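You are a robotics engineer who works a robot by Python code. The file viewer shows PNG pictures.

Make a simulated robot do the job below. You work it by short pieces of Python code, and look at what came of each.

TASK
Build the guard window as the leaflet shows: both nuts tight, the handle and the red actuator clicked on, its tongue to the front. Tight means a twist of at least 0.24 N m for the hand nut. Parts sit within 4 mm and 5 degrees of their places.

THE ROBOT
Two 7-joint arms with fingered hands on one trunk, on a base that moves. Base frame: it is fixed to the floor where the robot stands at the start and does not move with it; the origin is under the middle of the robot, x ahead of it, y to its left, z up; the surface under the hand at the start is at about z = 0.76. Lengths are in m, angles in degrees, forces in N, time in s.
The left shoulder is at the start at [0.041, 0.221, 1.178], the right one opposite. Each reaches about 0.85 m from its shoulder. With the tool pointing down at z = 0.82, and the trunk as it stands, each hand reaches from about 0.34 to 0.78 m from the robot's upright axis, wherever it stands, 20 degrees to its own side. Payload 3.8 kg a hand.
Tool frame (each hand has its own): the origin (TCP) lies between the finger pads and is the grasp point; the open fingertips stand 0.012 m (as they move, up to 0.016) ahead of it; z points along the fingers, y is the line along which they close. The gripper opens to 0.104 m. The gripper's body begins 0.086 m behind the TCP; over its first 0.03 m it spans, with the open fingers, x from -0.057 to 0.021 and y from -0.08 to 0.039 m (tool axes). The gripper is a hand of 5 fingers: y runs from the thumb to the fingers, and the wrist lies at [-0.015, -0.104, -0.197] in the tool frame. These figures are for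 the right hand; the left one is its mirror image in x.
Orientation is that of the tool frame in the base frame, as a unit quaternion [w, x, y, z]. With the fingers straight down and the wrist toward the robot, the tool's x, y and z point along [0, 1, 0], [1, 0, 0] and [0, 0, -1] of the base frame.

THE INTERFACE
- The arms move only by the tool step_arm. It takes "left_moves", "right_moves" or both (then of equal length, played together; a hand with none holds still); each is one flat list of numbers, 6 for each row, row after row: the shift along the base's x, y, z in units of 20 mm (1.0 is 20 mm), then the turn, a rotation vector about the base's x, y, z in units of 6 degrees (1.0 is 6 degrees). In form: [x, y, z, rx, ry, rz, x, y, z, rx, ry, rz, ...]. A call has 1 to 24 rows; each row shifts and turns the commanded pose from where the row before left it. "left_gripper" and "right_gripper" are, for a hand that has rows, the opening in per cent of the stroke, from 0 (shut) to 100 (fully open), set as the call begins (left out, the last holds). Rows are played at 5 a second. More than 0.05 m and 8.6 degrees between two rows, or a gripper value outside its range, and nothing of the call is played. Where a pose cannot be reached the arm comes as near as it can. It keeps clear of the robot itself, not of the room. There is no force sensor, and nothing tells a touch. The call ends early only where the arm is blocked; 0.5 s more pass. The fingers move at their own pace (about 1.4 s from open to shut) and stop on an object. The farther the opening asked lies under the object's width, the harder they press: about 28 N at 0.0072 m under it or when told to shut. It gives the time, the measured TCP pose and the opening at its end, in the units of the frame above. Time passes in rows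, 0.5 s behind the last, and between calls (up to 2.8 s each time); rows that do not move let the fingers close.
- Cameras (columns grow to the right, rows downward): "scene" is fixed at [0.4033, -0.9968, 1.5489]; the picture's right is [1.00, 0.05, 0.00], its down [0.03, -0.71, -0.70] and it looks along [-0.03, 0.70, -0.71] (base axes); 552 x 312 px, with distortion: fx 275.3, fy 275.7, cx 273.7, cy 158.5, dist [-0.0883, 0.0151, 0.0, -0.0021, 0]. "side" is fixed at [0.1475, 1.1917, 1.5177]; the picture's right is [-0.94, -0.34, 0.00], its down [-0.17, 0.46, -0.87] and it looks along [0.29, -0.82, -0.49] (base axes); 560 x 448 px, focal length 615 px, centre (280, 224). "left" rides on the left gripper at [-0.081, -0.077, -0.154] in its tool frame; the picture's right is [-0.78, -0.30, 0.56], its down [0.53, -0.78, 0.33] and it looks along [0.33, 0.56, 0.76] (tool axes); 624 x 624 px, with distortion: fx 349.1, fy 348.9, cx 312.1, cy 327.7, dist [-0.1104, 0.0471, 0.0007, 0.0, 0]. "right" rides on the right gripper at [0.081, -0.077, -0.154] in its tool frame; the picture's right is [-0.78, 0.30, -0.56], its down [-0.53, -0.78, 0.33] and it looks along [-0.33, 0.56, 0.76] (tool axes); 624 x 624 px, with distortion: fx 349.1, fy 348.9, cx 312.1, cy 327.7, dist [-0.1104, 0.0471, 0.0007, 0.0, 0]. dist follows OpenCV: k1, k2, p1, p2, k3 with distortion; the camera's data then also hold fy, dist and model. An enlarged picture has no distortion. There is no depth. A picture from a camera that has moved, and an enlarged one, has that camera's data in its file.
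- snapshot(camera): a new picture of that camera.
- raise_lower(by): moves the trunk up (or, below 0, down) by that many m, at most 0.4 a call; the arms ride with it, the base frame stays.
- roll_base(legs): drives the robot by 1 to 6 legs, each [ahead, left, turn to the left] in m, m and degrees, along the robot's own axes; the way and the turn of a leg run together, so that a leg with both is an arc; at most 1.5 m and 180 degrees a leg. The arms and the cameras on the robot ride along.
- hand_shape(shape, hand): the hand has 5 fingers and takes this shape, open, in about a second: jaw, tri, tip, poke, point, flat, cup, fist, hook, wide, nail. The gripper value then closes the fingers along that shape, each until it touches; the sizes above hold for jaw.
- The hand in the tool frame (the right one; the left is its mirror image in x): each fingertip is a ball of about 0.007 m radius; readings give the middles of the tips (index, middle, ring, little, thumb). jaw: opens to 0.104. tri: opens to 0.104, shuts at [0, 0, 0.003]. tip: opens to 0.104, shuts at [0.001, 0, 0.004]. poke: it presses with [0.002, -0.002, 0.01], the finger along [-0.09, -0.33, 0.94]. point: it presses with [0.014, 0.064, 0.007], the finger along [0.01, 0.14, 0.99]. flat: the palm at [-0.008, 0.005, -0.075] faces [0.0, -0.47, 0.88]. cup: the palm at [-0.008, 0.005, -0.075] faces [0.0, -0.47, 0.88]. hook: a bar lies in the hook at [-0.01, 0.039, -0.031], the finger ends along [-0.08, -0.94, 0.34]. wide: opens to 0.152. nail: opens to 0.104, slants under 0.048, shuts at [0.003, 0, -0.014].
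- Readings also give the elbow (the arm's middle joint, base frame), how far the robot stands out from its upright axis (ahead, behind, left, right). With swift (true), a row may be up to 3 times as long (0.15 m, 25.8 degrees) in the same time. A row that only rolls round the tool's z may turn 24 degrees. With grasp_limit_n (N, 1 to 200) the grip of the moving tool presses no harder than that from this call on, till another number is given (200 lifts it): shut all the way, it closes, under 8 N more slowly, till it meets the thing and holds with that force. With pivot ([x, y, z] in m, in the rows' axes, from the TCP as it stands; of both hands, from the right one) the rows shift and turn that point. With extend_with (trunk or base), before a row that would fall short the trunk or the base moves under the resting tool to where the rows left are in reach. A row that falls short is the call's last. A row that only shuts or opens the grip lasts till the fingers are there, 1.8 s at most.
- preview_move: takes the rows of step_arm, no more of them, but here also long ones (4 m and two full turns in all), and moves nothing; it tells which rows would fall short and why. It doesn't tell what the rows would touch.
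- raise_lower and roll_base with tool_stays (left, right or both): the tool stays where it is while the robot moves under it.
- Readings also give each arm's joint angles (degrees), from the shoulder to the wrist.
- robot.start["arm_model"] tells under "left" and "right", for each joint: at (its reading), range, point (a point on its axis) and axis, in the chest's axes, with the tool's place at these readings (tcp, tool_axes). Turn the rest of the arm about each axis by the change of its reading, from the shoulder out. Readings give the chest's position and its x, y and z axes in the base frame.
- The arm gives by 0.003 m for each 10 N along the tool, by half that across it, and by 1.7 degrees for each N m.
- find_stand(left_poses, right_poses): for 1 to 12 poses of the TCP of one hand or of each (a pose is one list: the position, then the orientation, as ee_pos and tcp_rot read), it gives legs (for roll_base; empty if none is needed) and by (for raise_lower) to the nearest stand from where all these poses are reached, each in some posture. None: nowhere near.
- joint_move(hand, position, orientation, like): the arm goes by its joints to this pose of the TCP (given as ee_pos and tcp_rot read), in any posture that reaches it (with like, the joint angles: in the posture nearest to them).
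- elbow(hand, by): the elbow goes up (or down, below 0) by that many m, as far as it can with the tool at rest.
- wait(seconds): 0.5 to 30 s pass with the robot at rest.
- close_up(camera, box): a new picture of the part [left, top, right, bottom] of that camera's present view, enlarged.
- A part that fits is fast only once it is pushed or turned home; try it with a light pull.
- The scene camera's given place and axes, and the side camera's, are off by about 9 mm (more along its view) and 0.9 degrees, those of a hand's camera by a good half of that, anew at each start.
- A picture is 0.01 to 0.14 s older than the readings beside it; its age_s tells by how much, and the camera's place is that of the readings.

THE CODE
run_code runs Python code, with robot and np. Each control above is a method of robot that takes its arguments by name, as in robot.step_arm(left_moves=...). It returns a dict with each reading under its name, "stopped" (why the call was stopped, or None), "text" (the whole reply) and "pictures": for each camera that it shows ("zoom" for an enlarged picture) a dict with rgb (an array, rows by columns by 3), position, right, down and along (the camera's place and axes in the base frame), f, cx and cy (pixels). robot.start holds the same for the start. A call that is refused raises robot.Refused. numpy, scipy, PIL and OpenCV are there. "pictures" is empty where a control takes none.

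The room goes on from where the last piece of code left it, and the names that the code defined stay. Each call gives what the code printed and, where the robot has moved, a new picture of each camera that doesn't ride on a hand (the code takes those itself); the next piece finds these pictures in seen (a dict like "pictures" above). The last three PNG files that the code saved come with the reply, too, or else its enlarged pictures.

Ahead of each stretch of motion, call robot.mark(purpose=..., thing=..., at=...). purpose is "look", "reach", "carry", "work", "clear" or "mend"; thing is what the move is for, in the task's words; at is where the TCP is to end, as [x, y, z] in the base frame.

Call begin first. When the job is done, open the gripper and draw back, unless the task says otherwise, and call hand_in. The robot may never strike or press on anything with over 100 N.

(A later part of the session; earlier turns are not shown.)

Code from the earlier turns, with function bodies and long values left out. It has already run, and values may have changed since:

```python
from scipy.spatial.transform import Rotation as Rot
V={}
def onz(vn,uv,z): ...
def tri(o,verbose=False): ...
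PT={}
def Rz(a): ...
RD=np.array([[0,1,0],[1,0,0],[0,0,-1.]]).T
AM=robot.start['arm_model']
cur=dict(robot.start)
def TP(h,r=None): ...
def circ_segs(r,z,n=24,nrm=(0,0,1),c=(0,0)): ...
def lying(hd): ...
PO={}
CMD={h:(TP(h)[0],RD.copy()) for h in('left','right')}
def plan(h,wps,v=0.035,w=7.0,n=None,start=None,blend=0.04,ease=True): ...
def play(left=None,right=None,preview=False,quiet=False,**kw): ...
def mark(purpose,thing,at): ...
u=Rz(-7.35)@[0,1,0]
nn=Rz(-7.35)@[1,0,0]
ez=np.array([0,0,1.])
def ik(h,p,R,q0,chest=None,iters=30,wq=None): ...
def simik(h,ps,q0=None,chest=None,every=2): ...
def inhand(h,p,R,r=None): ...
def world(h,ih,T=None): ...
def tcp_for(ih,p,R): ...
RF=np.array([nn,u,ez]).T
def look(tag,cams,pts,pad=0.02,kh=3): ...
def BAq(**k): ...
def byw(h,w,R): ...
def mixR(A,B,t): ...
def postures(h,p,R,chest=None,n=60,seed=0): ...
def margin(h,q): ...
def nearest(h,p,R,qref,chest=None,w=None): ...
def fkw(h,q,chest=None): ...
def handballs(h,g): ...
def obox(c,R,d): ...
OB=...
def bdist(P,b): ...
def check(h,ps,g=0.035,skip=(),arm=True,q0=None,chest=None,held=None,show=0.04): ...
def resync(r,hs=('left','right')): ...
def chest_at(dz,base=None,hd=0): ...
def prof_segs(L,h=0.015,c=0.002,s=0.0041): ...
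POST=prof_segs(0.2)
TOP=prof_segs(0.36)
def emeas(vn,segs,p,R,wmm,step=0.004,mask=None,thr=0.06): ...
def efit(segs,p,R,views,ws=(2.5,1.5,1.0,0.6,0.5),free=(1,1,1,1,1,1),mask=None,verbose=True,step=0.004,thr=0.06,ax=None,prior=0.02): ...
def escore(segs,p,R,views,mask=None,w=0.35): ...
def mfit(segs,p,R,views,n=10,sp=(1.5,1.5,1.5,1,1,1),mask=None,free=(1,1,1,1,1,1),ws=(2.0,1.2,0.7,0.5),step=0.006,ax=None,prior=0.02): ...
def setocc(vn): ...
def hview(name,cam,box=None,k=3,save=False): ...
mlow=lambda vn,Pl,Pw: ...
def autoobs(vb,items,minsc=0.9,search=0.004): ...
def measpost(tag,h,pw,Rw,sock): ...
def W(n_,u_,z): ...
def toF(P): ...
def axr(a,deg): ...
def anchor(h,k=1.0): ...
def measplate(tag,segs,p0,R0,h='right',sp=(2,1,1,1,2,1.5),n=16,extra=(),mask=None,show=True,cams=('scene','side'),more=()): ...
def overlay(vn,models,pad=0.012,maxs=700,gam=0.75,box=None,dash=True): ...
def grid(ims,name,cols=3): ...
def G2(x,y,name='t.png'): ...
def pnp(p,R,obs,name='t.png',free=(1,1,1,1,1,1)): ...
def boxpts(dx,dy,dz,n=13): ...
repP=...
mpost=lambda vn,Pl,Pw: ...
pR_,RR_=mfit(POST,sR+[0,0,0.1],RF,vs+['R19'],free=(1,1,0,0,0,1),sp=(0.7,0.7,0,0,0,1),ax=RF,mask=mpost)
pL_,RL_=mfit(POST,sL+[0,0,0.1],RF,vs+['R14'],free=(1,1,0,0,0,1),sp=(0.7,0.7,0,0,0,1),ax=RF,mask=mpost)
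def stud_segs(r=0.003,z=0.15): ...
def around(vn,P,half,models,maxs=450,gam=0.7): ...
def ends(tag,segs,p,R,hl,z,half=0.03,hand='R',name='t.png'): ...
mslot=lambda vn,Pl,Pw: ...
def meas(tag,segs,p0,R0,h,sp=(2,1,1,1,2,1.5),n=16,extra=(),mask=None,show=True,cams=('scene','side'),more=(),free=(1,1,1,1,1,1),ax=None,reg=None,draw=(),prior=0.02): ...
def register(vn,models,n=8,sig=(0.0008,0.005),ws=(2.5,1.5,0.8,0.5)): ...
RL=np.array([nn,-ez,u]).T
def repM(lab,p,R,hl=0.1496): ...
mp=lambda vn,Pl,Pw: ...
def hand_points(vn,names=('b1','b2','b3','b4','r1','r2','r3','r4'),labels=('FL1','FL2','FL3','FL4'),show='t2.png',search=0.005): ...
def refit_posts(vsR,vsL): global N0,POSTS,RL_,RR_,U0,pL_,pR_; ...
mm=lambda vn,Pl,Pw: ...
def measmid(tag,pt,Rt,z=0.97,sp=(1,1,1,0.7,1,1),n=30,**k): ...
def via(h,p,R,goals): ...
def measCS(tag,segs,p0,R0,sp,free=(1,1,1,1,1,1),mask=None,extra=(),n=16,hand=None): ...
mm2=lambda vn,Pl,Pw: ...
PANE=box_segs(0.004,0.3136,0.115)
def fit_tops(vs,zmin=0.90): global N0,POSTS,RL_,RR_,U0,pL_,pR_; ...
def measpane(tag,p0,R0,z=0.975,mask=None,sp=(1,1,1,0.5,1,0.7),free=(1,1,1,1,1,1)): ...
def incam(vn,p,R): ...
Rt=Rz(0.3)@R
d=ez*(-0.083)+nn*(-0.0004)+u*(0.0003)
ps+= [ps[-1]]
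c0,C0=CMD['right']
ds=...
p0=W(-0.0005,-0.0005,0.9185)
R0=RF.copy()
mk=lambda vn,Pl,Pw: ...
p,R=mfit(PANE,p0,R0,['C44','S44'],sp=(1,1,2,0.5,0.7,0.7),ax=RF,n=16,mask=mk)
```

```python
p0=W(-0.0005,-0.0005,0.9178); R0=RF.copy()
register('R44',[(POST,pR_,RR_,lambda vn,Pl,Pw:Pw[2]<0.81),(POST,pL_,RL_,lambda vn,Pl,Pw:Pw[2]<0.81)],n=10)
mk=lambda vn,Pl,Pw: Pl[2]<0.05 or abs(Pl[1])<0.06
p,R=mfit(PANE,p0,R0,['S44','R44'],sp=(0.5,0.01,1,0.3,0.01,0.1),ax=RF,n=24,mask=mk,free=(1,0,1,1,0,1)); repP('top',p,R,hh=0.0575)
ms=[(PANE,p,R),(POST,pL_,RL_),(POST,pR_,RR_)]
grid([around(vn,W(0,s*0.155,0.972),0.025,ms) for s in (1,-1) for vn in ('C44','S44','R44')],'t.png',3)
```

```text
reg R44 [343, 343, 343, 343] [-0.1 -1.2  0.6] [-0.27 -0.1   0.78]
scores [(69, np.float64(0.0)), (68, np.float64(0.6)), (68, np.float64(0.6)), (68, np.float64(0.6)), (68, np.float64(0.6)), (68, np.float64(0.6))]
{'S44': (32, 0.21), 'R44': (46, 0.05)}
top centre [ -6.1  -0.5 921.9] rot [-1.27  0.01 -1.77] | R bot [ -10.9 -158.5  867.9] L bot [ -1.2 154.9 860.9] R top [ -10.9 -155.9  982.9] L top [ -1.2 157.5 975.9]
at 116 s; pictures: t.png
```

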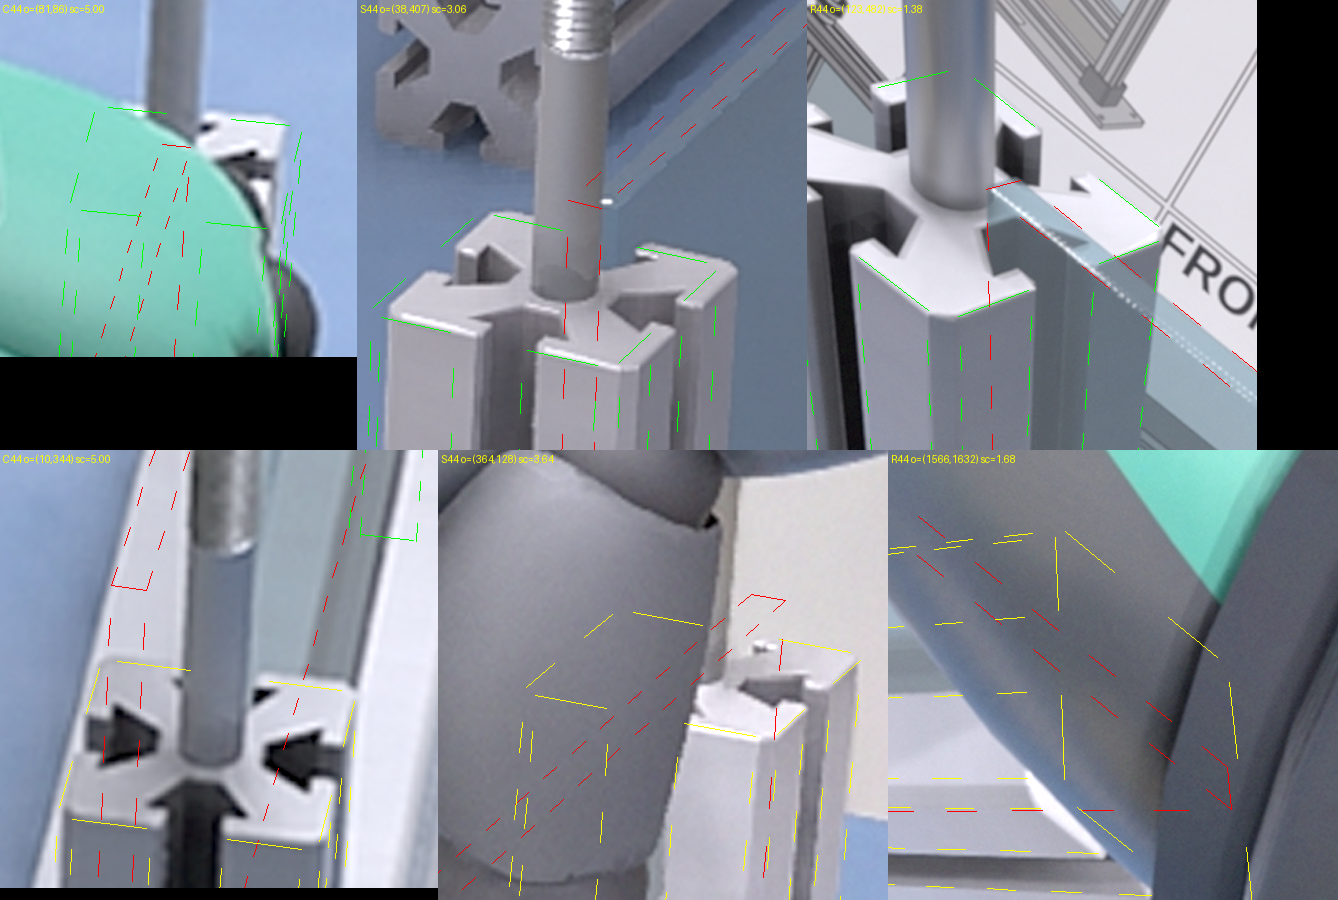

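```python
print(AM['right']['range'])
pT,RT=PO['top']; print(pT,RT)
def search(h,p,R,chest=None,n=40,seed=0):
    rs=np.random.RandomState(seed); rng=np.array(AM[h]['range']); out=[]
    for i in range(n):
        q0=rs.uniform(rng[:,0]*0.8,rng[:,1]*0.8); q,e,pts=ik(h,p,R,q0,chest,iters=60)
        if e<1e-3:
            q,e,pts=nearest(h,p,R,q,chest)
            out.append((round(margin(h,q)),q.round(0),pts[3].round(3)))
    out.sort(key=lambda t:-t[0]); return out
for z in (0.989,1.05):
    R_=Rz(-7.3+6+180)@RD
    for o in search('right',W(0,0,z),R_,n=30)[:12]: print(z,o)
```

```text
[[-66.0, 170.0], [-23.0, 147.0], [-147.0, 147.0], [2.0, 144.0], [-164.0, 164.0], [-115.0, 115.0], [-172.0, 172.0]]
[ 0.5911 -0.5331  0.7747] [[ 0.9917  0.0023  0.1285]
 [-0.1285  0.0025  0.9917]
 [ 0.0019 -1.      0.0028]]
0.989 (24, array([ 101.,    1., -123.,   65.,  -36.,   89.,   50.]), array([ 0.355, -0.282,  1.309]))
0.989 (19, array([  90.,    6., -104.,   65.,  -54.,   96.,   57.]), array([ 0.357, -0.303,  1.261]))
0.989 (17, array([  88.,    7., -100.,   65.,  122.,  -98., -121.]), array([ 0.356, -0.305,  1.252]))
0.989 (15, array([ 106.,   -3., -132.,   65.,  -25.,   86.,   45.]), array([ 0.351, -0.265,  1.332]))
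0.989 (14, array([ 83.,   7., -94.,  65., -64., 101.,  60.]), array([ 0.354, -0.307,  1.233]))
0.989 (14, array([  83.,    7.,  -94.,   65.,  116., -101., -120.]), array([ 0.354, -0.307,  1.233]))
0.989 (14, array([ 83.,   7., -94.,  65., -64., 101.,  60.]), array([ 0.354, -0.307,  1.233]))
0.989 (14, array([  83.,    7.,  -94.,   65.,  116., -101., -120.]), array([ 0.354, -0.307,  1.233]))
0.989 (14, array([  83.,    7.,  -94.,   65.,  116., -101., -120.]), array([ 0.354, -0.307,  1.233]))
0.989 (14, array([  83.,    7.,  -94.,   65.,  116., -101., -120.]), array([ 0.354, -0.307,  1.233]))
1.05 (19, array([ 102.,    5., -112.,   67.,  -41.,   96.,   56.]), array([ 0.355, -0.301,  1.321]))
1.05 (15, array([ 114.,   -2., -132.,   67.,  -20.,   89.,   45.]), array([ 0.341, -0.268,  1.372]))
1.05 (15, array([  96.,    7., -102.,   67.,  130., -100., -120.]), array([ 0.357, -0.31 ,  1.293]))
1.05 (15, array([  96.,    7., -102.,   67.,  -50.,  100.,   61.]), array([ 0.357, -0.31 ,  1.293]))
1.05 (14, array([ 94.,   8., -99.,  67., -52., 101.,  62.]), array([ 0.357, -0.311,  1.285]))
1.05 (14, array([  94.,    8.,  -99.,   67.,  128., -101., -118.]), array([ 0.357, -0.311,  1.285]))
1.05 (14, array([ 94.,   8., -99.,  67., -52., 101.,  62.]), array([ 0.357, -0.311,  1.285]))
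1.05 (14, array([  94.,    8.,  -99.,   67.,  128., -101., -118.]), array([ 0.357, -0.311,  1.285]))
1.05 (14, array([  94.,    8.,  -99.,   67.,  128., -101., -118.]), array([ 0.357, -0.311,  1.285]))
1.05 (14, array([  94.,    8.,  -99.,   67.,  128., -101., -118.]), array([ 0.357, -0.311,  1.285]))
at 116 s; pictures: none, as the robot has not moved
```

```python
OB['pane']=obox(W(0,0,0.9178),RF,(0.004,0.314,0.115))
print({k:(v[0].round(3),(2*v[2]).round(3)) for k,v in OB.items()})
vs=look('45',('scene','side'),[pT+RT@np.array([0,0,s*0.19]) for s in(-1,1)],0.03)
pT2,RT2=mfit(TOP,np.array([pT[0],pT[1],0.7757]),lying(-7.4),vs,sp=(1,1,0.01,0.01,0.01,0.5),n=8,ax=RF,free=(1,1,0,0,0,1)); print(pT2,np.degrees(np.arctan2(RT2[1,0],RT2[0,0])))
grid([overlay(vn,[(TOP,pT2,RT2)],maxs=900,pad=0.02) for vn in vs],'t.png',2)
Rg=Rz(-7.4+5.5)@RD
pg=np.array([pT2[0],pT2[1],0.7805])
c0,C0=CMD['right']
w1=[(c0+ez*0.085,C0,0.04),(np.array([0.52,-0.30,1.05]),mixR(C0,Rg,0.6),0.08),(pg+ez*0.09,Rg,0.05),(pg+ez*0.035,Rg)]
ps1=plan('right',w1,v=0.04)
q=check('right',ps1,g=0.052)
ps2=plan('right',[(pg,Rg)],start=ps1[-1],v=0.012)
Rp=Rz(180)@Rg
ph=W(0,0,1.05)
w2=[(pg+ez*0.08,Rg,0.04),(np.array([0.56,-0.43,0.99]),Rz(50)@Rg,0.1),(np.array([0.50,-0.27,1.075]),Rz(115)@Rg,0.1),(ph+ez*0.02,Rp,0.02),(ph,Rp)]
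ps3=plan('right',w2,start=ps2[-1],v=0.035,w=7.5)
held=boxpts(0.03,0.36,0.03)@(Rg.T@Rz(-7.4)).T+np.array([0,0,0.005])
q=simik('right',ps2,q0=q,every=0)
check('right',ps3,g=0.02,q0=q,held=held,skip=('top',),show=0.08); simik('right',ps3,q0=q,every=3)
play(right=ps1+ps2+ps3,preview=True)
```

```text
{'table': (array([ 0.567, -0.045,  0.745]), array([0.64, 1.3 , 0.03])), 'wall': (array([ 0.939, -0.072,  1.   ]), array([0.1, 3. , 2. ])), 'leaflet': (array([0.647, 0.267, 0.896]), array([0.008, 0.425, 0.301])), 'base': (array([ 0.446, -0.06 ,  0.78 ]), array([0.04 , 0.37 , 0.038])), 'postL': (array([0.467, 0.104, 0.869]), array([0.03, 0.03, 0.2 ])), 'studL': (array([0.467, 0.104, 0.994]), array([0.008, 0.008, 0.05 ])), 'pane': (array([ 0.446, -0.06 ,  0.918]), array([0.004, 0.314, 0.115])), 'mid': (array([ 0.446, -0.06 ,  0.853]), array([0.03, 0.3 , 0.03])), 'top': (array([ 0.591, -0.533,  0.78 ]), array([0.03, 0.36, 0.04])), 'act': (array([0.372, 0.39 , 0.775]), array([0.03, 0.03, 0.03])), 'postR': (array([ 0.425, -0.224,  0.869]), array([0.03, 0.03, 0.2 ])), 'studR': (array([ 0.425, -0.224,  0.994]), array([0.008, 0.008, 0.05 ])), 'kick': (array([ 0.446, -0.06 ,  0.817]), array([0.006, 0.3  , 0.055]))}
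scores [(644, np.float64(0.0)), (639, np.float64(0.0)), (639, np.float64(0.0)), (639, np.float64(0.0)), (603, np.float64(1.1)), (583, np.float64(1.2))]
{'C45': (542, 0.38), 'S45': (411, 0.42)}
[ 0.591  -0.5343  0.7757] -7.252996663426231
clear: {'top': (30, 17, 'hand0'), 'studR': (21, 5, 'hand24')} | q_end [ 28.  50. -33.  65.  57. -38.   1.] min margin 13 err 0.0
clear: {'table': (20, 0, 'held'), 'postL': (61, 27, 'held'), 'studL': (19, 27, 'held'), 'pane': (56, 27, 'held'), 'postR': (42, 9, 'held'), 'studR': (19, 27, 'held')} | q_end [  78.    7.  -74.   67.  106. -114. -111.] min margin 0 err 0.0
0 [ 0.591 -0.534  0.8  ] [ 28.  49. -34.  61.  58. -36.  -1.] err 0.0 elbow [ 0.177 -0.509  1.105] wrist [ 0.486 -0.546  0.997]
3 [ 0.585 -0.514  0.885] [ 27.  58. -31.  77.  66. -45.  -5.] err 0.0 elbow [ 0.159 -0.541  1.139] wrist [ 0.484 -0.543  1.083]
6 [ 0.571 -0.467  0.943] [ 30.  62. -30.  83.  81. -55. -27.] err 0.0 elbow [ 0.16  -0.55   1.157] wrist [ 0.488 -0.533  1.14 ]
9 [ 0.554 -0.416  0.991] [ 37.  60. -30.  86.  90. -69. -44.] err 0.0 elbow [ 0.176 -0.546  1.162] wrist [ 0.502 -0.508  1.188]
12 [ 0.536 -0.365  1.025] [ 44.  55. -32.  87.  95. -83. -57.] err 0.0 elbow [ 0.204 -0.531  1.162] wrist [ 0.522 -0.469  1.222]
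15 [ 0.515 -0.309  1.051] [ 52.  48. -36.  87.  97. -95. -68.] err 0.0 elbow [ 0.239 -0.505  1.161] wrist [ 0.543 -0.411  1.248]
18 [ 0.496 -0.248  1.068] [  58.   38.  -42.   85.   99. -106.  -77.] err 0.0 elbow [ 0.277 -0.466  1.163] wrist [ 0.56  -0.332  1.265]
21 [ 0.476 -0.178  1.073] [  63.   27.  -48.   82.   99. -114.  -86.] err 0.0 elbow [ 0.312 -0.411  1.166] wrist [ 0.567 -0.232  1.27 ]
24 [ 0.458 -0.106  1.071] [  73.   16.  -63.   75.  104. -115.  -99.] err 0.0 elbow [ 0.341 -0.354  1.197] wrist [ 0.562 -0.121  1.268]
27 [ 0.446 -0.06   1.05 ] [  78.    7.  -74.   67.  106. -114. -111.] err 0.0 elbow [ 0.351 -0.308  1.216] wrist [ 0.551 -0.048  1.247]
50 rows; every row is in reach
right fingertips at the last pose, as now bent (base frame): [[0.439, -0.066, 1.047], [0.442, -0.05, 1.048], [0.446, -0.032, 1.051], [0.444, -0.017, 1.063], [0.454, -0.06, 1.049]]
at 116 s; pictures: scene, side, t.png
```

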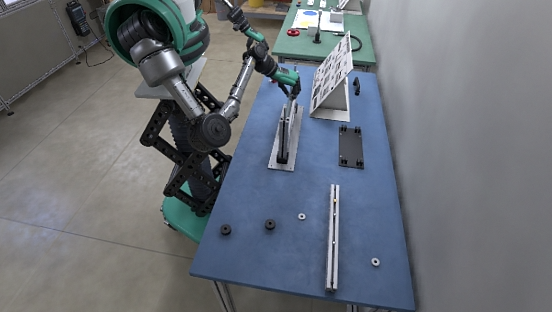

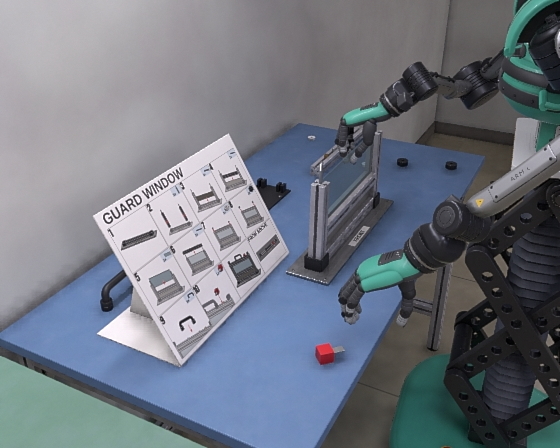

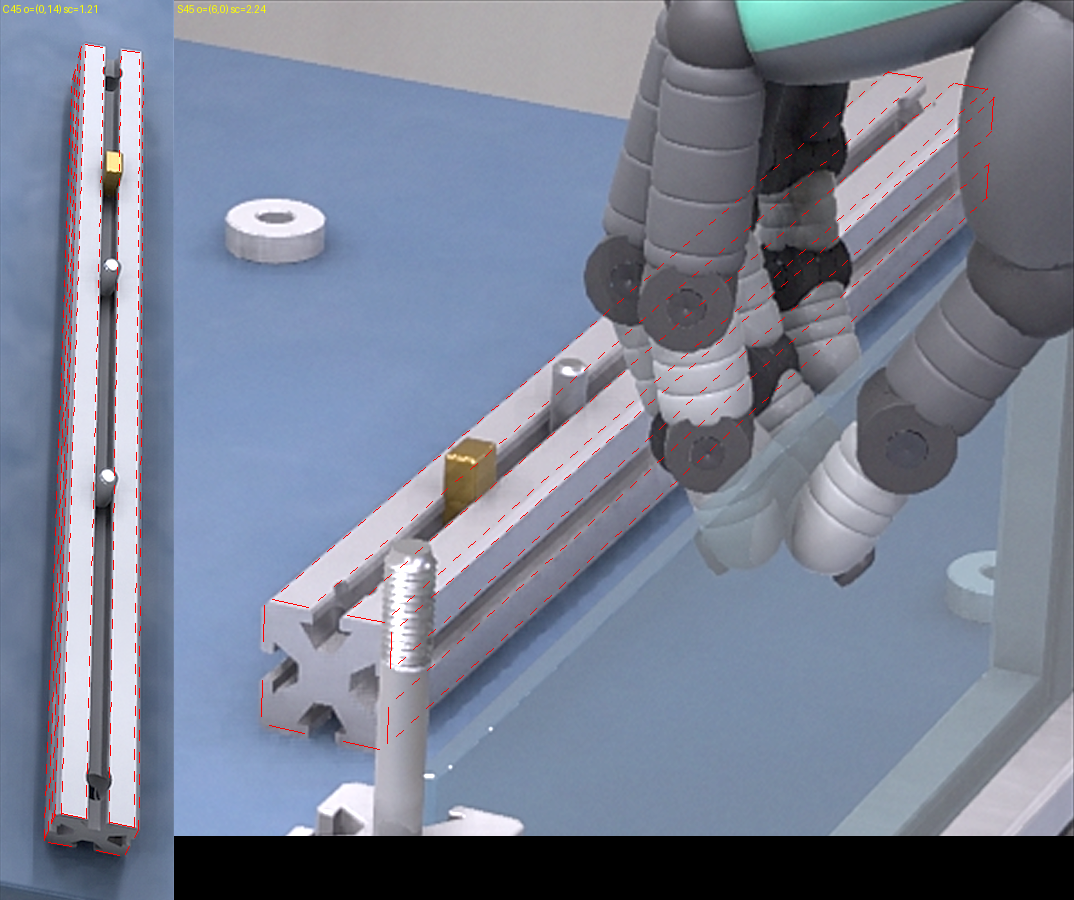

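```python
PO['top']=(pT2,RT2)
Rg=Rz(-7.3+5.5)@RD
pg=np.array([pT2[0],pT2[1],0.7805])
c0,C0=CMD['right']
mark('clear','pane',c0+ez*0.08)
play(right=[(c0,C0),(c0+ez*0.002,C0),(c0+ez*0.012,C0)],right_gripper=50,quiet=True)
mark('reach','top rail',pg)
w1=[(c0+ez*0.10,C0,0.04),(np.array([0.52,-0.30,1.055]),mixR(C0,Rg,0.6),0.08),(pg+ez*0.10,Rg,0.05),(pg+ez*0.038,Rg)]
ps1=plan('right',w1,v=0.04)
check('right',ps1,g=0.052)
play(right=ps1+[ps1[-1]])
hview('R46','right',[-30,-30,654,654],k=3)
vs=look('46',('scene','side'),[W(0,0.19,0.84),W(0,-0.19,0.84),W(0,0.19,1.02),W(0,-0.19,1.02)],0.02)
p0=W(0,-0.0005,0.9178)
grid([overlay('S46',[(PANE,p0,RF),(POST,pL_,RL_),(POST,pR_,RR_)],maxs=900,pad=0.04),overlay('R46',[(TOP,pT2,RT2)],maxs=900,pad=0.04)],'t.png',2)
print(cur['right_fingertips'])
```

```text
clear: {'top': (31, 17, 'hand0'), 'studR': (28, 5, 'hand24')} | q_end [ 27.  50. -31.  65.  56. -39.   1.] min margin 12 err 0.0
t 121.9 19 rows
right [ 0.5904 -0.5338  0.8202] err mm [-0.6  0.5  1.7] deg [0.   0.16 0.02] w 0.0509 elbow [0.1708, -0.5129, 1.1052] q [26.3, 49.5, -28.9, 65.8, 55.5, -40.6, 0.4]
[[0.0067, 0.0332, 0.0046], [-0.0119, 0.032, 0.0025], [-0.0276, 0.0341, -0.0004], [-0.042, 0.0357, -0.0118], [0.0, -0.0344, 0.003]]
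at 122 s; pictures: scene, side, t.png
```

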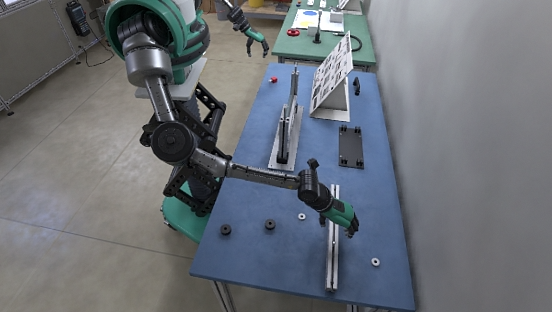

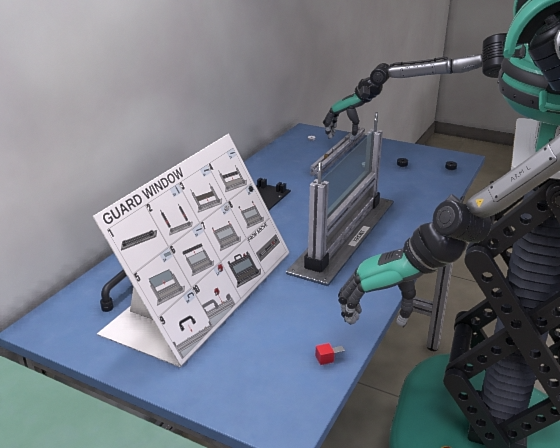

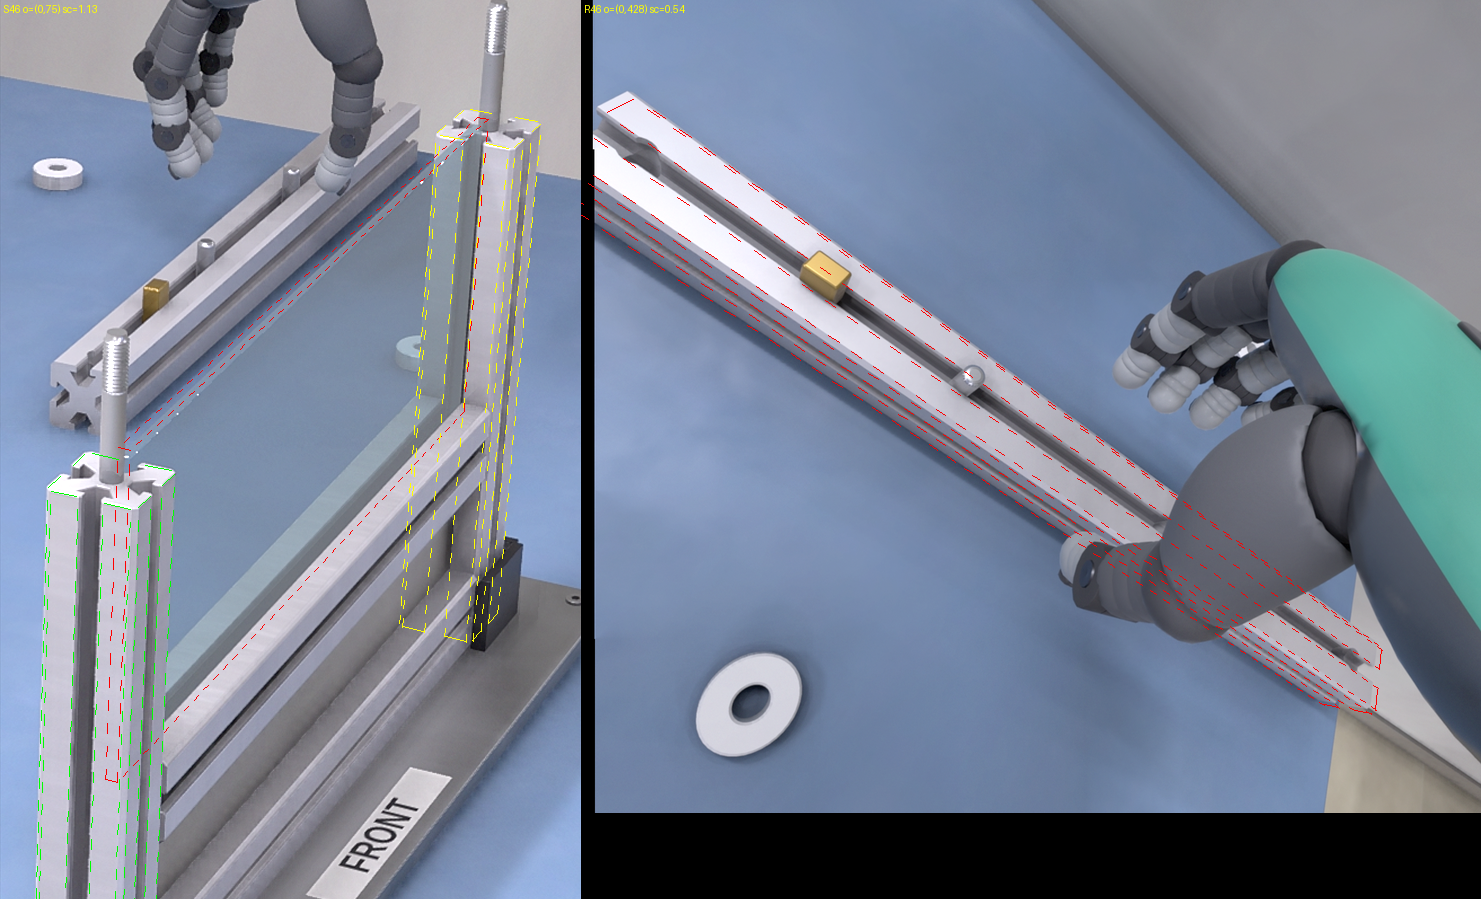

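```python
register('R46',[(TOP,pT2,RT2,lambda vn,Pl,Pw: Pl[2]<0.0 and Pl[2]>-0.13)],n=10)
hview('S46b','side',[195,215,295,315],k=6)
from PIL import Image
ims=[around('R46',pT2+RT2@np.array([0,-0.015,z]),0.02,[(TOP,pT2,RT2)]) for z in (0.165,0.105,0.05)]
ims+=[around('S46',pT2+RT2@np.array([0,-0.015,z]),0.025,[(TOP,pT2,RT2)]) for z in (0.105,0.05)]
ims+=[Image.fromarray(V['S46b']['rgb']).resize((450,450))]
grid(ims,'t.png',3)
```

```text
reg R46 [435, 435, 420, 419] [0.  0.8 0.8] [-0.22  0.26 -0.1 ]
at 122 s; pictures: t.png
```

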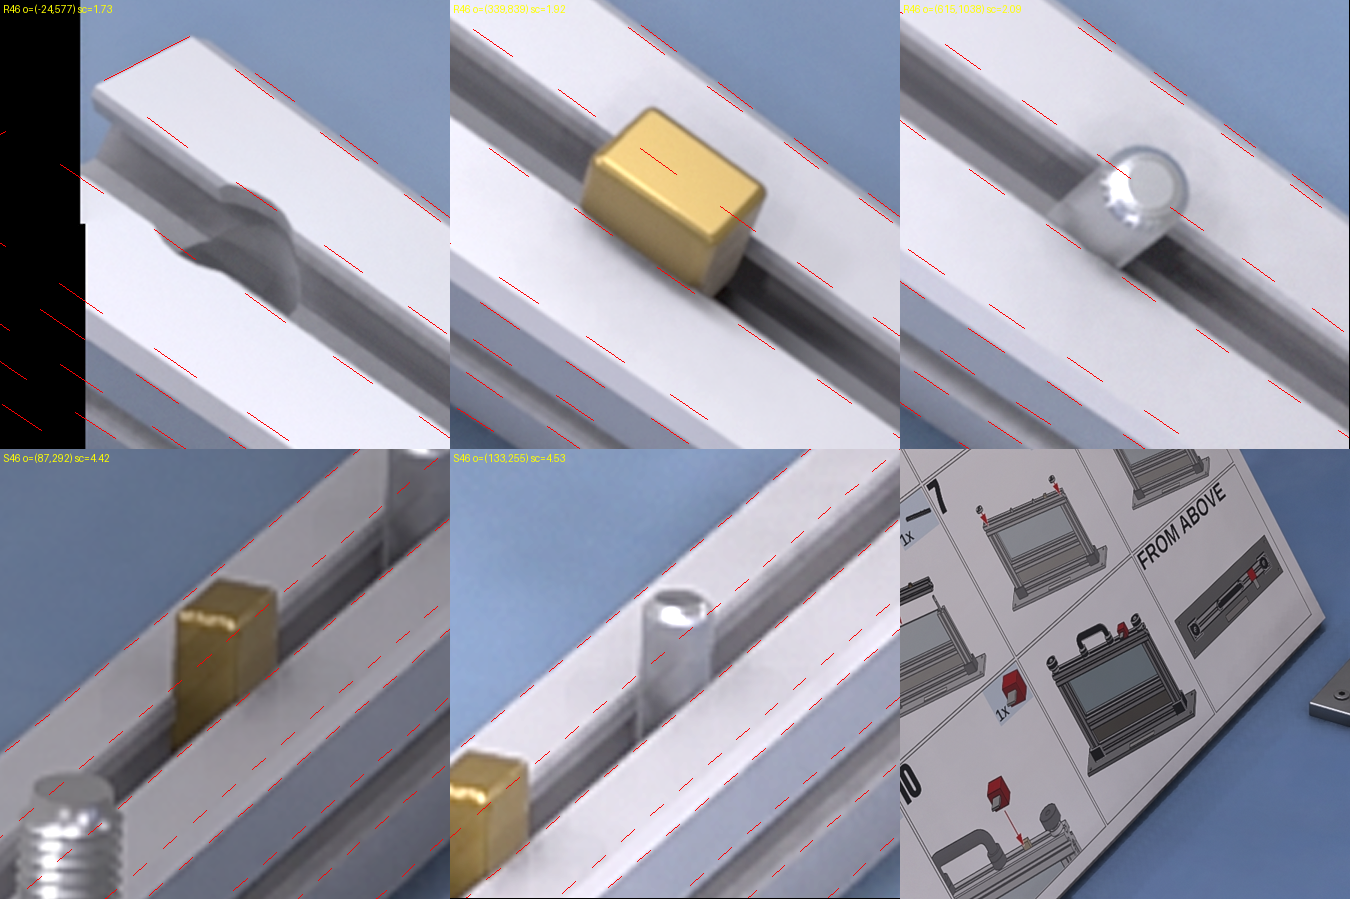

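```python
def T2(*pts): return tri(dict(G2(*a) for a in pts),verbose=True)
loc=lambda P:(RT2.T@(P-pT2)*1e3).round(1)
Pp=T2((1152,183),(678,599)); print('pin top',loc(Pp))
Pg=T2((682,173),(228,602)); print('peg top',loc(Pg))
for a in [(652,107),(766,188),(715,240),(595,160)]: print(loc(onz(*G2(*a),Pg[2])))
for a in [(219,185),(293,318),(161,233),(297,280),(270,197)]: print('hole',loc(onz(*G2(*a),0.7907)))
# spacer s1
def cyl_segs(r,z0,z1,rh=None,n=24):
    S=circ_segs(r,z1,n)
    if rh: S+=circ_segs(rh,z1,16)
    return S
SP=cyl_segs(0.0115,0,0.008,0.0045)
vs=['R46']+look('46s',('scene','side'),[PT['s1']],0.03)
ps1_,_=mfit(SP,np.array([PT['s1'][0],PT['s1'][1],0.7607]),np.eye(3),vs,sp=(1.5,1.5,0.5,0,0,0),free=(1,1,1,0,0,0),n=8); print(ps1_)
grid([overlay(vn,[(SP,ps1_,np.eye(3))],maxs=500,pad=0.01) for vn in vs],'t.png',3)
```

```text
[ 0.5975 -0.4833  0.8006] {'R46': [-0.1, 0.2], 'S46': [-0.6, -0.3]}
pin top [  0.  -24.9  51.5]
[ 0.6044 -0.4292  0.8   ] {'R46': [-0.1, 0.1], 'S46': [-0.3, -0.2]}
peg top [ -0.  -24.3 106. ]
[  3.3 -24.3 111.4]
[  3.5 -24.3 100.5]
[ -3.2 -24.3 100.4]
[ -3.7 -24.3 111.3]
hole [  2.8 -15.  168. ]
hole [ -3.5 -15.  155.9]
hole [ -4.1 -15.  167. ]
hole [ -0.3 -15.  158.3]
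hole [  4.7 -15.  165.1]
scores [(83, np.float64(0.0)), (81, np.float64(0.0)), (81, np.float64(0.0)), (81, np.float64(0.0)), (78, np.float64(0.4)), (73, np.float64(0.4))]
{'R46': (39, 0.06), 'C46s': (33, 0.57), 'S46s': (23, 0.35)}
[ 0.4956 -0.4757  0.7596]
at 122 s; pictures: t.png
```

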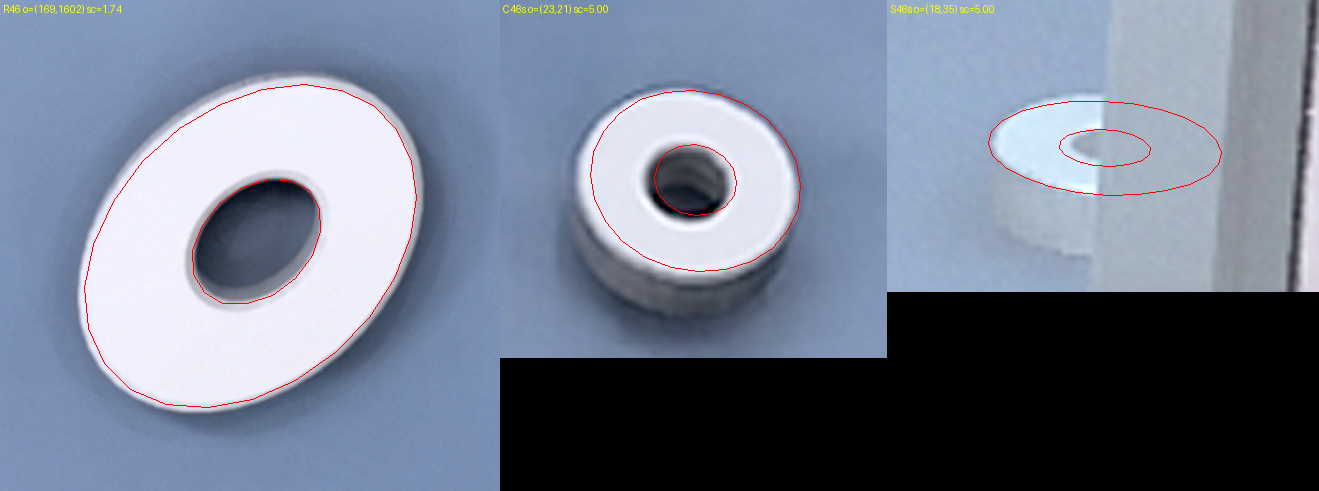

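```python
PT['s1']=np.array([0.4950,-0.4755,0.7687])
pg=np.array([pT2[0]+0.0003,pT2[1]+0.0005,0.7792])
ps=plan('right',[(pg,Rg)],v=0.016)
play(right=ps+[ps[-1]])
play(right=[ps[-1]],right_gripper=0)
p,R=meas('47',TOP,pT2,RT2,'right',show=True); 
def repT(lab,p,R):
    f=lambda P:(toF(p+R@np.array(P))*1e3).round(1)
    sg=np.sign(R[:,2]@u); Rr=RL if sg>0 else Rz(180)@RL
    print(lab,'centre',f((0,0,0)),'rot',np.degrees(RF.T@Rot.from_matrix(R@Rr.T).as_rotvec()).round(2),'| holes bottom: R',f((0,0.015,-0.165*sg)),'L',f((0,0.015,0.165*sg)))
repT('top',p,R); print(cur['right_fingertips'])
```

```text
t 123.0 5 rows
right [ 0.5907 -0.5328  0.7799] err mm [-0.6  1.   0.7] deg [-0.08  0.08  0.02] w 0.0509 elbow [0.1803, -0.4996, 1.0895] q [27.5, 44.8, -30.1, 57.5, 56.3, -36.0, -4.7]
t 124.7 1 rows
right [ 0.5904 -0.5327  0.7794] err mm [-0.9  1.1  0.2] deg [-0.16  0.16  0.18] w 0.0231 elbow [0.1796, -0.4957, 1.0915] q [27.5, 44.8, -30.1, 57.5, 56.4, -35.9, -5.0]
scores [(773, np.float64(0.0)), (756, np.float64(3.2)), (742, np.float64(2.9)), (710, np.float64(3.8)), (706, np.float64(2.8)), (624, np.float64(5.7))]
{'C47': (326, 0.32), 'S47': (320, 0.37), 'R47': (293, 0.08)}
top centre [ 202.9 -454.   777.2] rot [-0.92 -0.42 -0.71] | holes bottom: R [ 201.  -619.2  764.9] L [ 205.  -289.3  759.6]
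[[0.005, 0.0201, 0.0037], [-0.0112, 0.0192, 0.0041], [-0.0278, 0.0167, -0.0003], [-0.0436, 0.015, -0.0123], [0.0004, -0.019, 0.0036]]
at 125 s; pictures: scene, side, t.png
```

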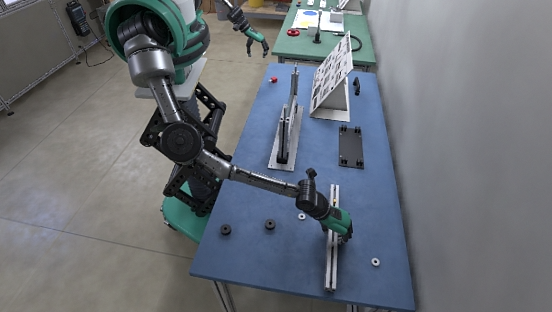

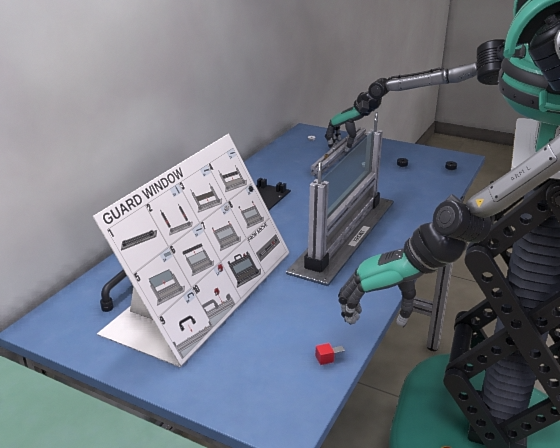

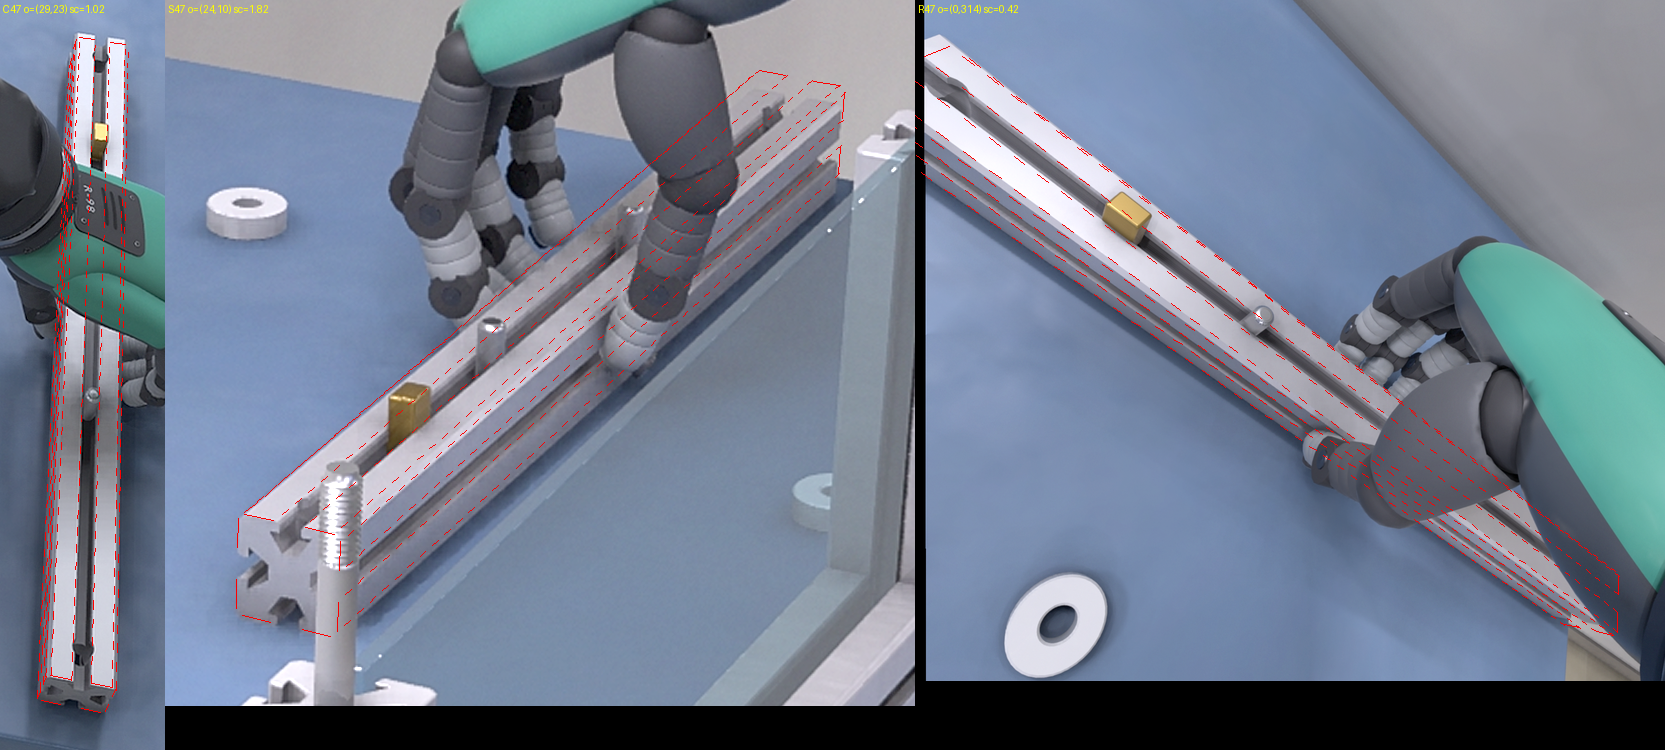

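```python
pc=np.array([p[0],p[1],0.7757]); Rc=Rz(-0.7)@RL
ihT=inhand('right',pc,Rc); print(ihT)
RLr=Rz(180)@RL
ph,Rp=tcp_for(ihT,W(0,-0.0004,1.048),RLr); print(ph)
c0,C0=CMD['right']
mark('carry','top rail',ph+ez*(1.048-0.9838)*-1)
w2=[(c0+ez*0.09,C0,0.05),(np.array([0.56,-0.44,1.0]),Rz(50)@C0,0.1),(np.array([0.50,-0.27,1.08]),Rz(115)@C0,0.1),(ph+ez*0.02,Rp,0.02),(ph,Rp)]
ps3=plan('right',w2,v=0.035,w=7.5)
ps3=[(c0+ez*0.006,C0)]+ps3
held=(boxpts(0.03,0.36,0.03)@RF.T)@(TP('right')[1])+ihT[0]
check('right',ps3,g=0.02,held=held,skip=('top',),show=0.08)
play(right=ps3,preview=True)
```

```text
(array([-0.0032, -0.001 ,  0.0037]), array([[-0.1107,  0.0029,  0.9938],
       [ 0.9938,  0.0028,  0.1107],
       [-0.0025,  1.    , -0.0032]]))
[ 0.4448 -0.0634  1.0517]
clear: {'table': (6, 0, 'held'), 'postL': (64, 29, 'held'), 'studL': (20, 29, 'held'), 'pane': (59, 29, 'held'), 'postR': (55, 10, 'held'), 'studR': (20, 29, 'held')} | q_end [  79.    8.  -75.   68.  107. -114. -112.] min margin 0 err 0.0
30 rows; every row is in reach
right fingertips at the last pose, as now bent (base frame): [[0.424, -0.069, 1.049], [0.426, -0.053, 1.049], [0.428, -0.037, 1.053], [0.429, -0.021, 1.065], [0.463, -0.064, 1.05]]
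at 125 s; pictures: scene, side
```

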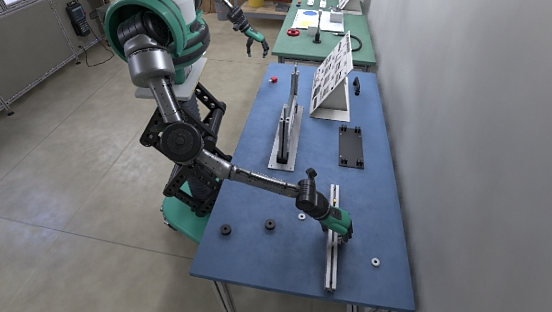

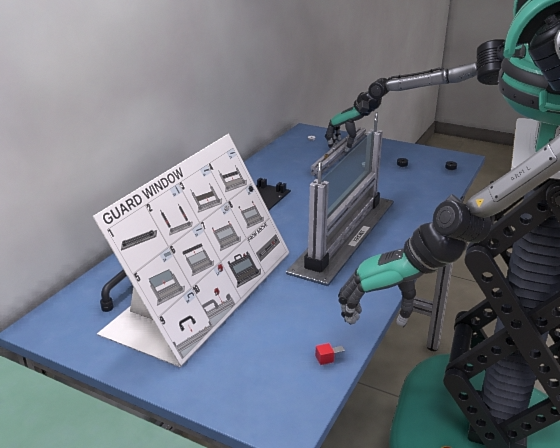

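```python
ps=[(c0+ez*z,C0) for z in (0.005,0.018,0.042,0.07,0.09)]
play(right=ps)
p0,R0=world('right',ihT)
p,R=meas('48',TOP,p0,R0,'right',show=True); repT('top',p,R); print(inhand('right',p,R), cur['right_gripper_width'])
```

```text
t 126.2 5 rows
right [ 0.5905 -0.5357  0.8701] err mm [-0.8 -1.9  0.9] deg [-0.24  0.08 -0.14] w 0.0214 elbow [0.1651, -0.5299, 1.1259] q [26.5, 54.9, -28.2, 74.0, 55.8, -45.9, 5.5]
scores [(994, np.float64(0.0)), (962, np.float64(0.4)), (962, np.float64(0.4)), (875, np.float64(0.3)), (856, np.float64(3.3)), (840, np.float64(1.0))]
{'C48': (436, 0.25), 'S48': (544, 0.3), 'R48': (355, 0.19)}
top centre [ 203.2 -455.9  864.9] rot [-0.55  1.02 -1.83] | holes bottom: R [ 197.7 -621.   851.6] L [ 208.1 -291.1  848.3]
(array([-0.0021, -0.0011,  0.0052]), array([[-0.1246, -0.0033,  0.9922],
       [ 0.9921, -0.0175,  0.1245],
       [ 0.0169,  0.9998,  0.0055]])) 0.0214
at 126 s; pictures: scene, side, t.png
```

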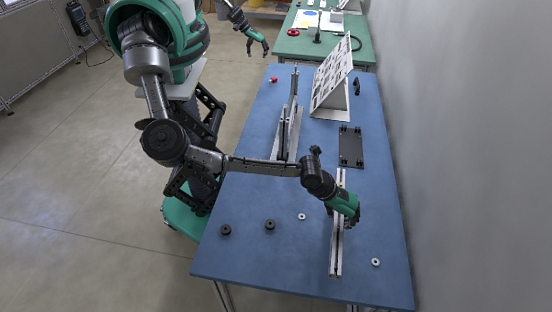

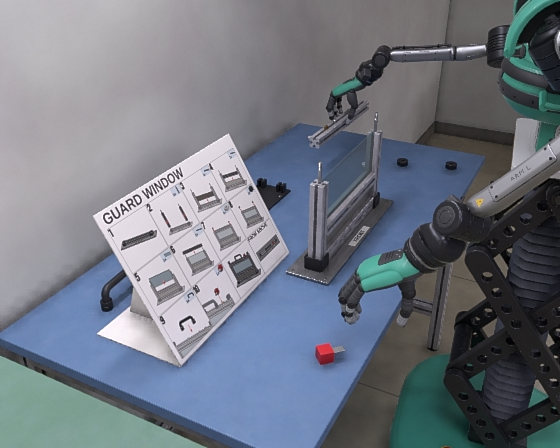

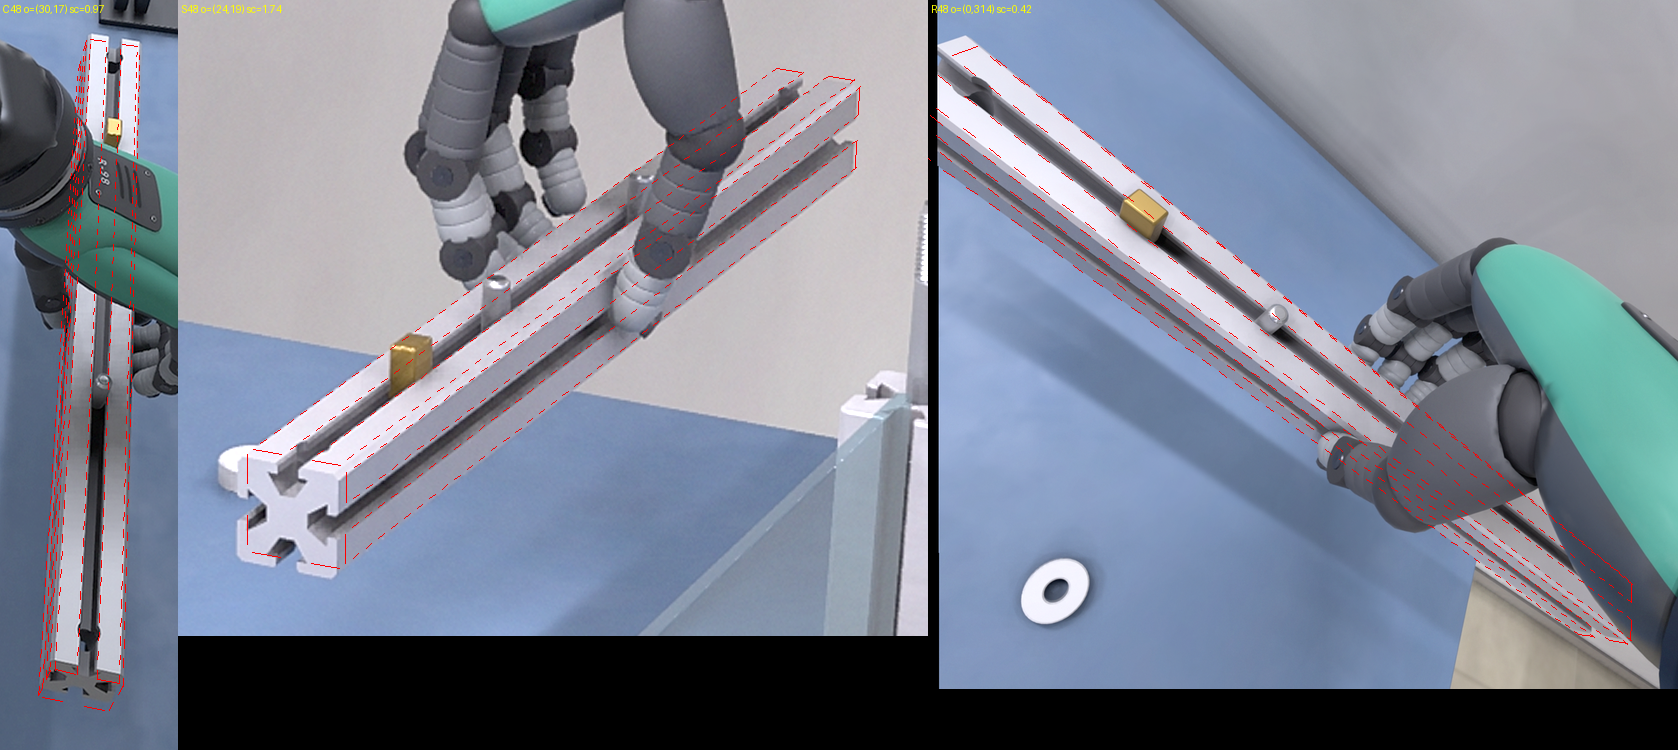

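```python
ihT=inhand('right',p+R[:,2]*0.0015,R)
ph,Rp=tcp_for(ihT,W(0,-0.0004,1.048),RLr); print(ph)
c0,C0=CMD['right']
w2=[(np.array([0.565,-0.45,1.0]),Rz(50)@C0,0.1),(np.array([0.50,-0.27,1.08]),Rz(115)@C0,0.1),(ph+ez*0.015,Rp,0.02),(ph,Rp)]
ps3=plan('right',w2,v=0.04,w=7.5,n=24)
print(max(np.degrees(Rot.from_matrix(b[1]@a[1].T).magnitude()) for a,b in zip(ps3[:-1],ps3[1:])),max(np.linalg.norm(b[0]-a[0]) for a,b in zip(ps3[:-1],ps3[1:])))
check('right',ps3,g=0.02,held=held,skip=('top',),show=0.08)
```

```text
[ 0.445  -0.0608  1.0532]
8.010846160714795 0.026023678026944965
clear: {'postL': (64, 23, 'held'), 'studL': (18, 23, 'held'), 'pane': (58, 23, 'held'), 'postR': (63, 6, 'held'), 'studR': (21, 23, 'held')} | q_end [  80.    6.  -77.   66.  109. -114. -113.] min margin 0 err 0.0
at 126 s; pictures: none, as the robot has not moved
```

```python
r=play(right=ps3)
p0,R0=world('right',ihT)
def measT(tag,p0,R0,sp=(1.5,2,1,0.7,1,1.2),mask=None):
    vs=look(tag,('scene','side'),[p0+R0[:,2]*s*0.19+ez*z for s in(-1,1) for z in (-0.1,0.04)],0.02); hview('R'+tag,'right',[-30,-30,654,654],k=3)
    p,R=mfit(TOP,p0,R0,vs,sp=sp,n=24,ax=RF,mask=mask); repT('CS ',p,R)
    return p,R
p,R=measT('49',p0,R0)
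grid([overlay(vn,[(TOP,p,R),(POST,pL_,RL_),(POST,pR_,RR_)],maxs=800,pad=0.05) for vn in ('C49','S49','R49')],'t.png',3)
```

```text
t 131.5 24 rows
right [ 0.4463 -0.0613  1.0543] err mm [ 1.3 -0.5  1.1] deg [0.11 0.05 0.28] w 0.0214 elbow [0.3578, -0.3079, 1.2647] q [89.3, 7.6, -91.2, 66.1, 121.6, -106.7, -117.2]
scores [(475, np.float64(0.0)), (445, np.float64(3.5)), (443, np.float64(0.7)), (379, np.float64(1.9)), (370, np.float64(4.4)), (364, np.float64(1.9))]
{'C49': (285, 0.43), 'S49': (376, 0.22)}
CS  centre [  -0.5    2.3 1048.3] rot [1.75 0.81 1.71] | holes bottom: R [   4.3 -162.1 1028.2] L [  -5.7  167.6 1038.3]
at 131 s; pictures: scene, side, t.png
```

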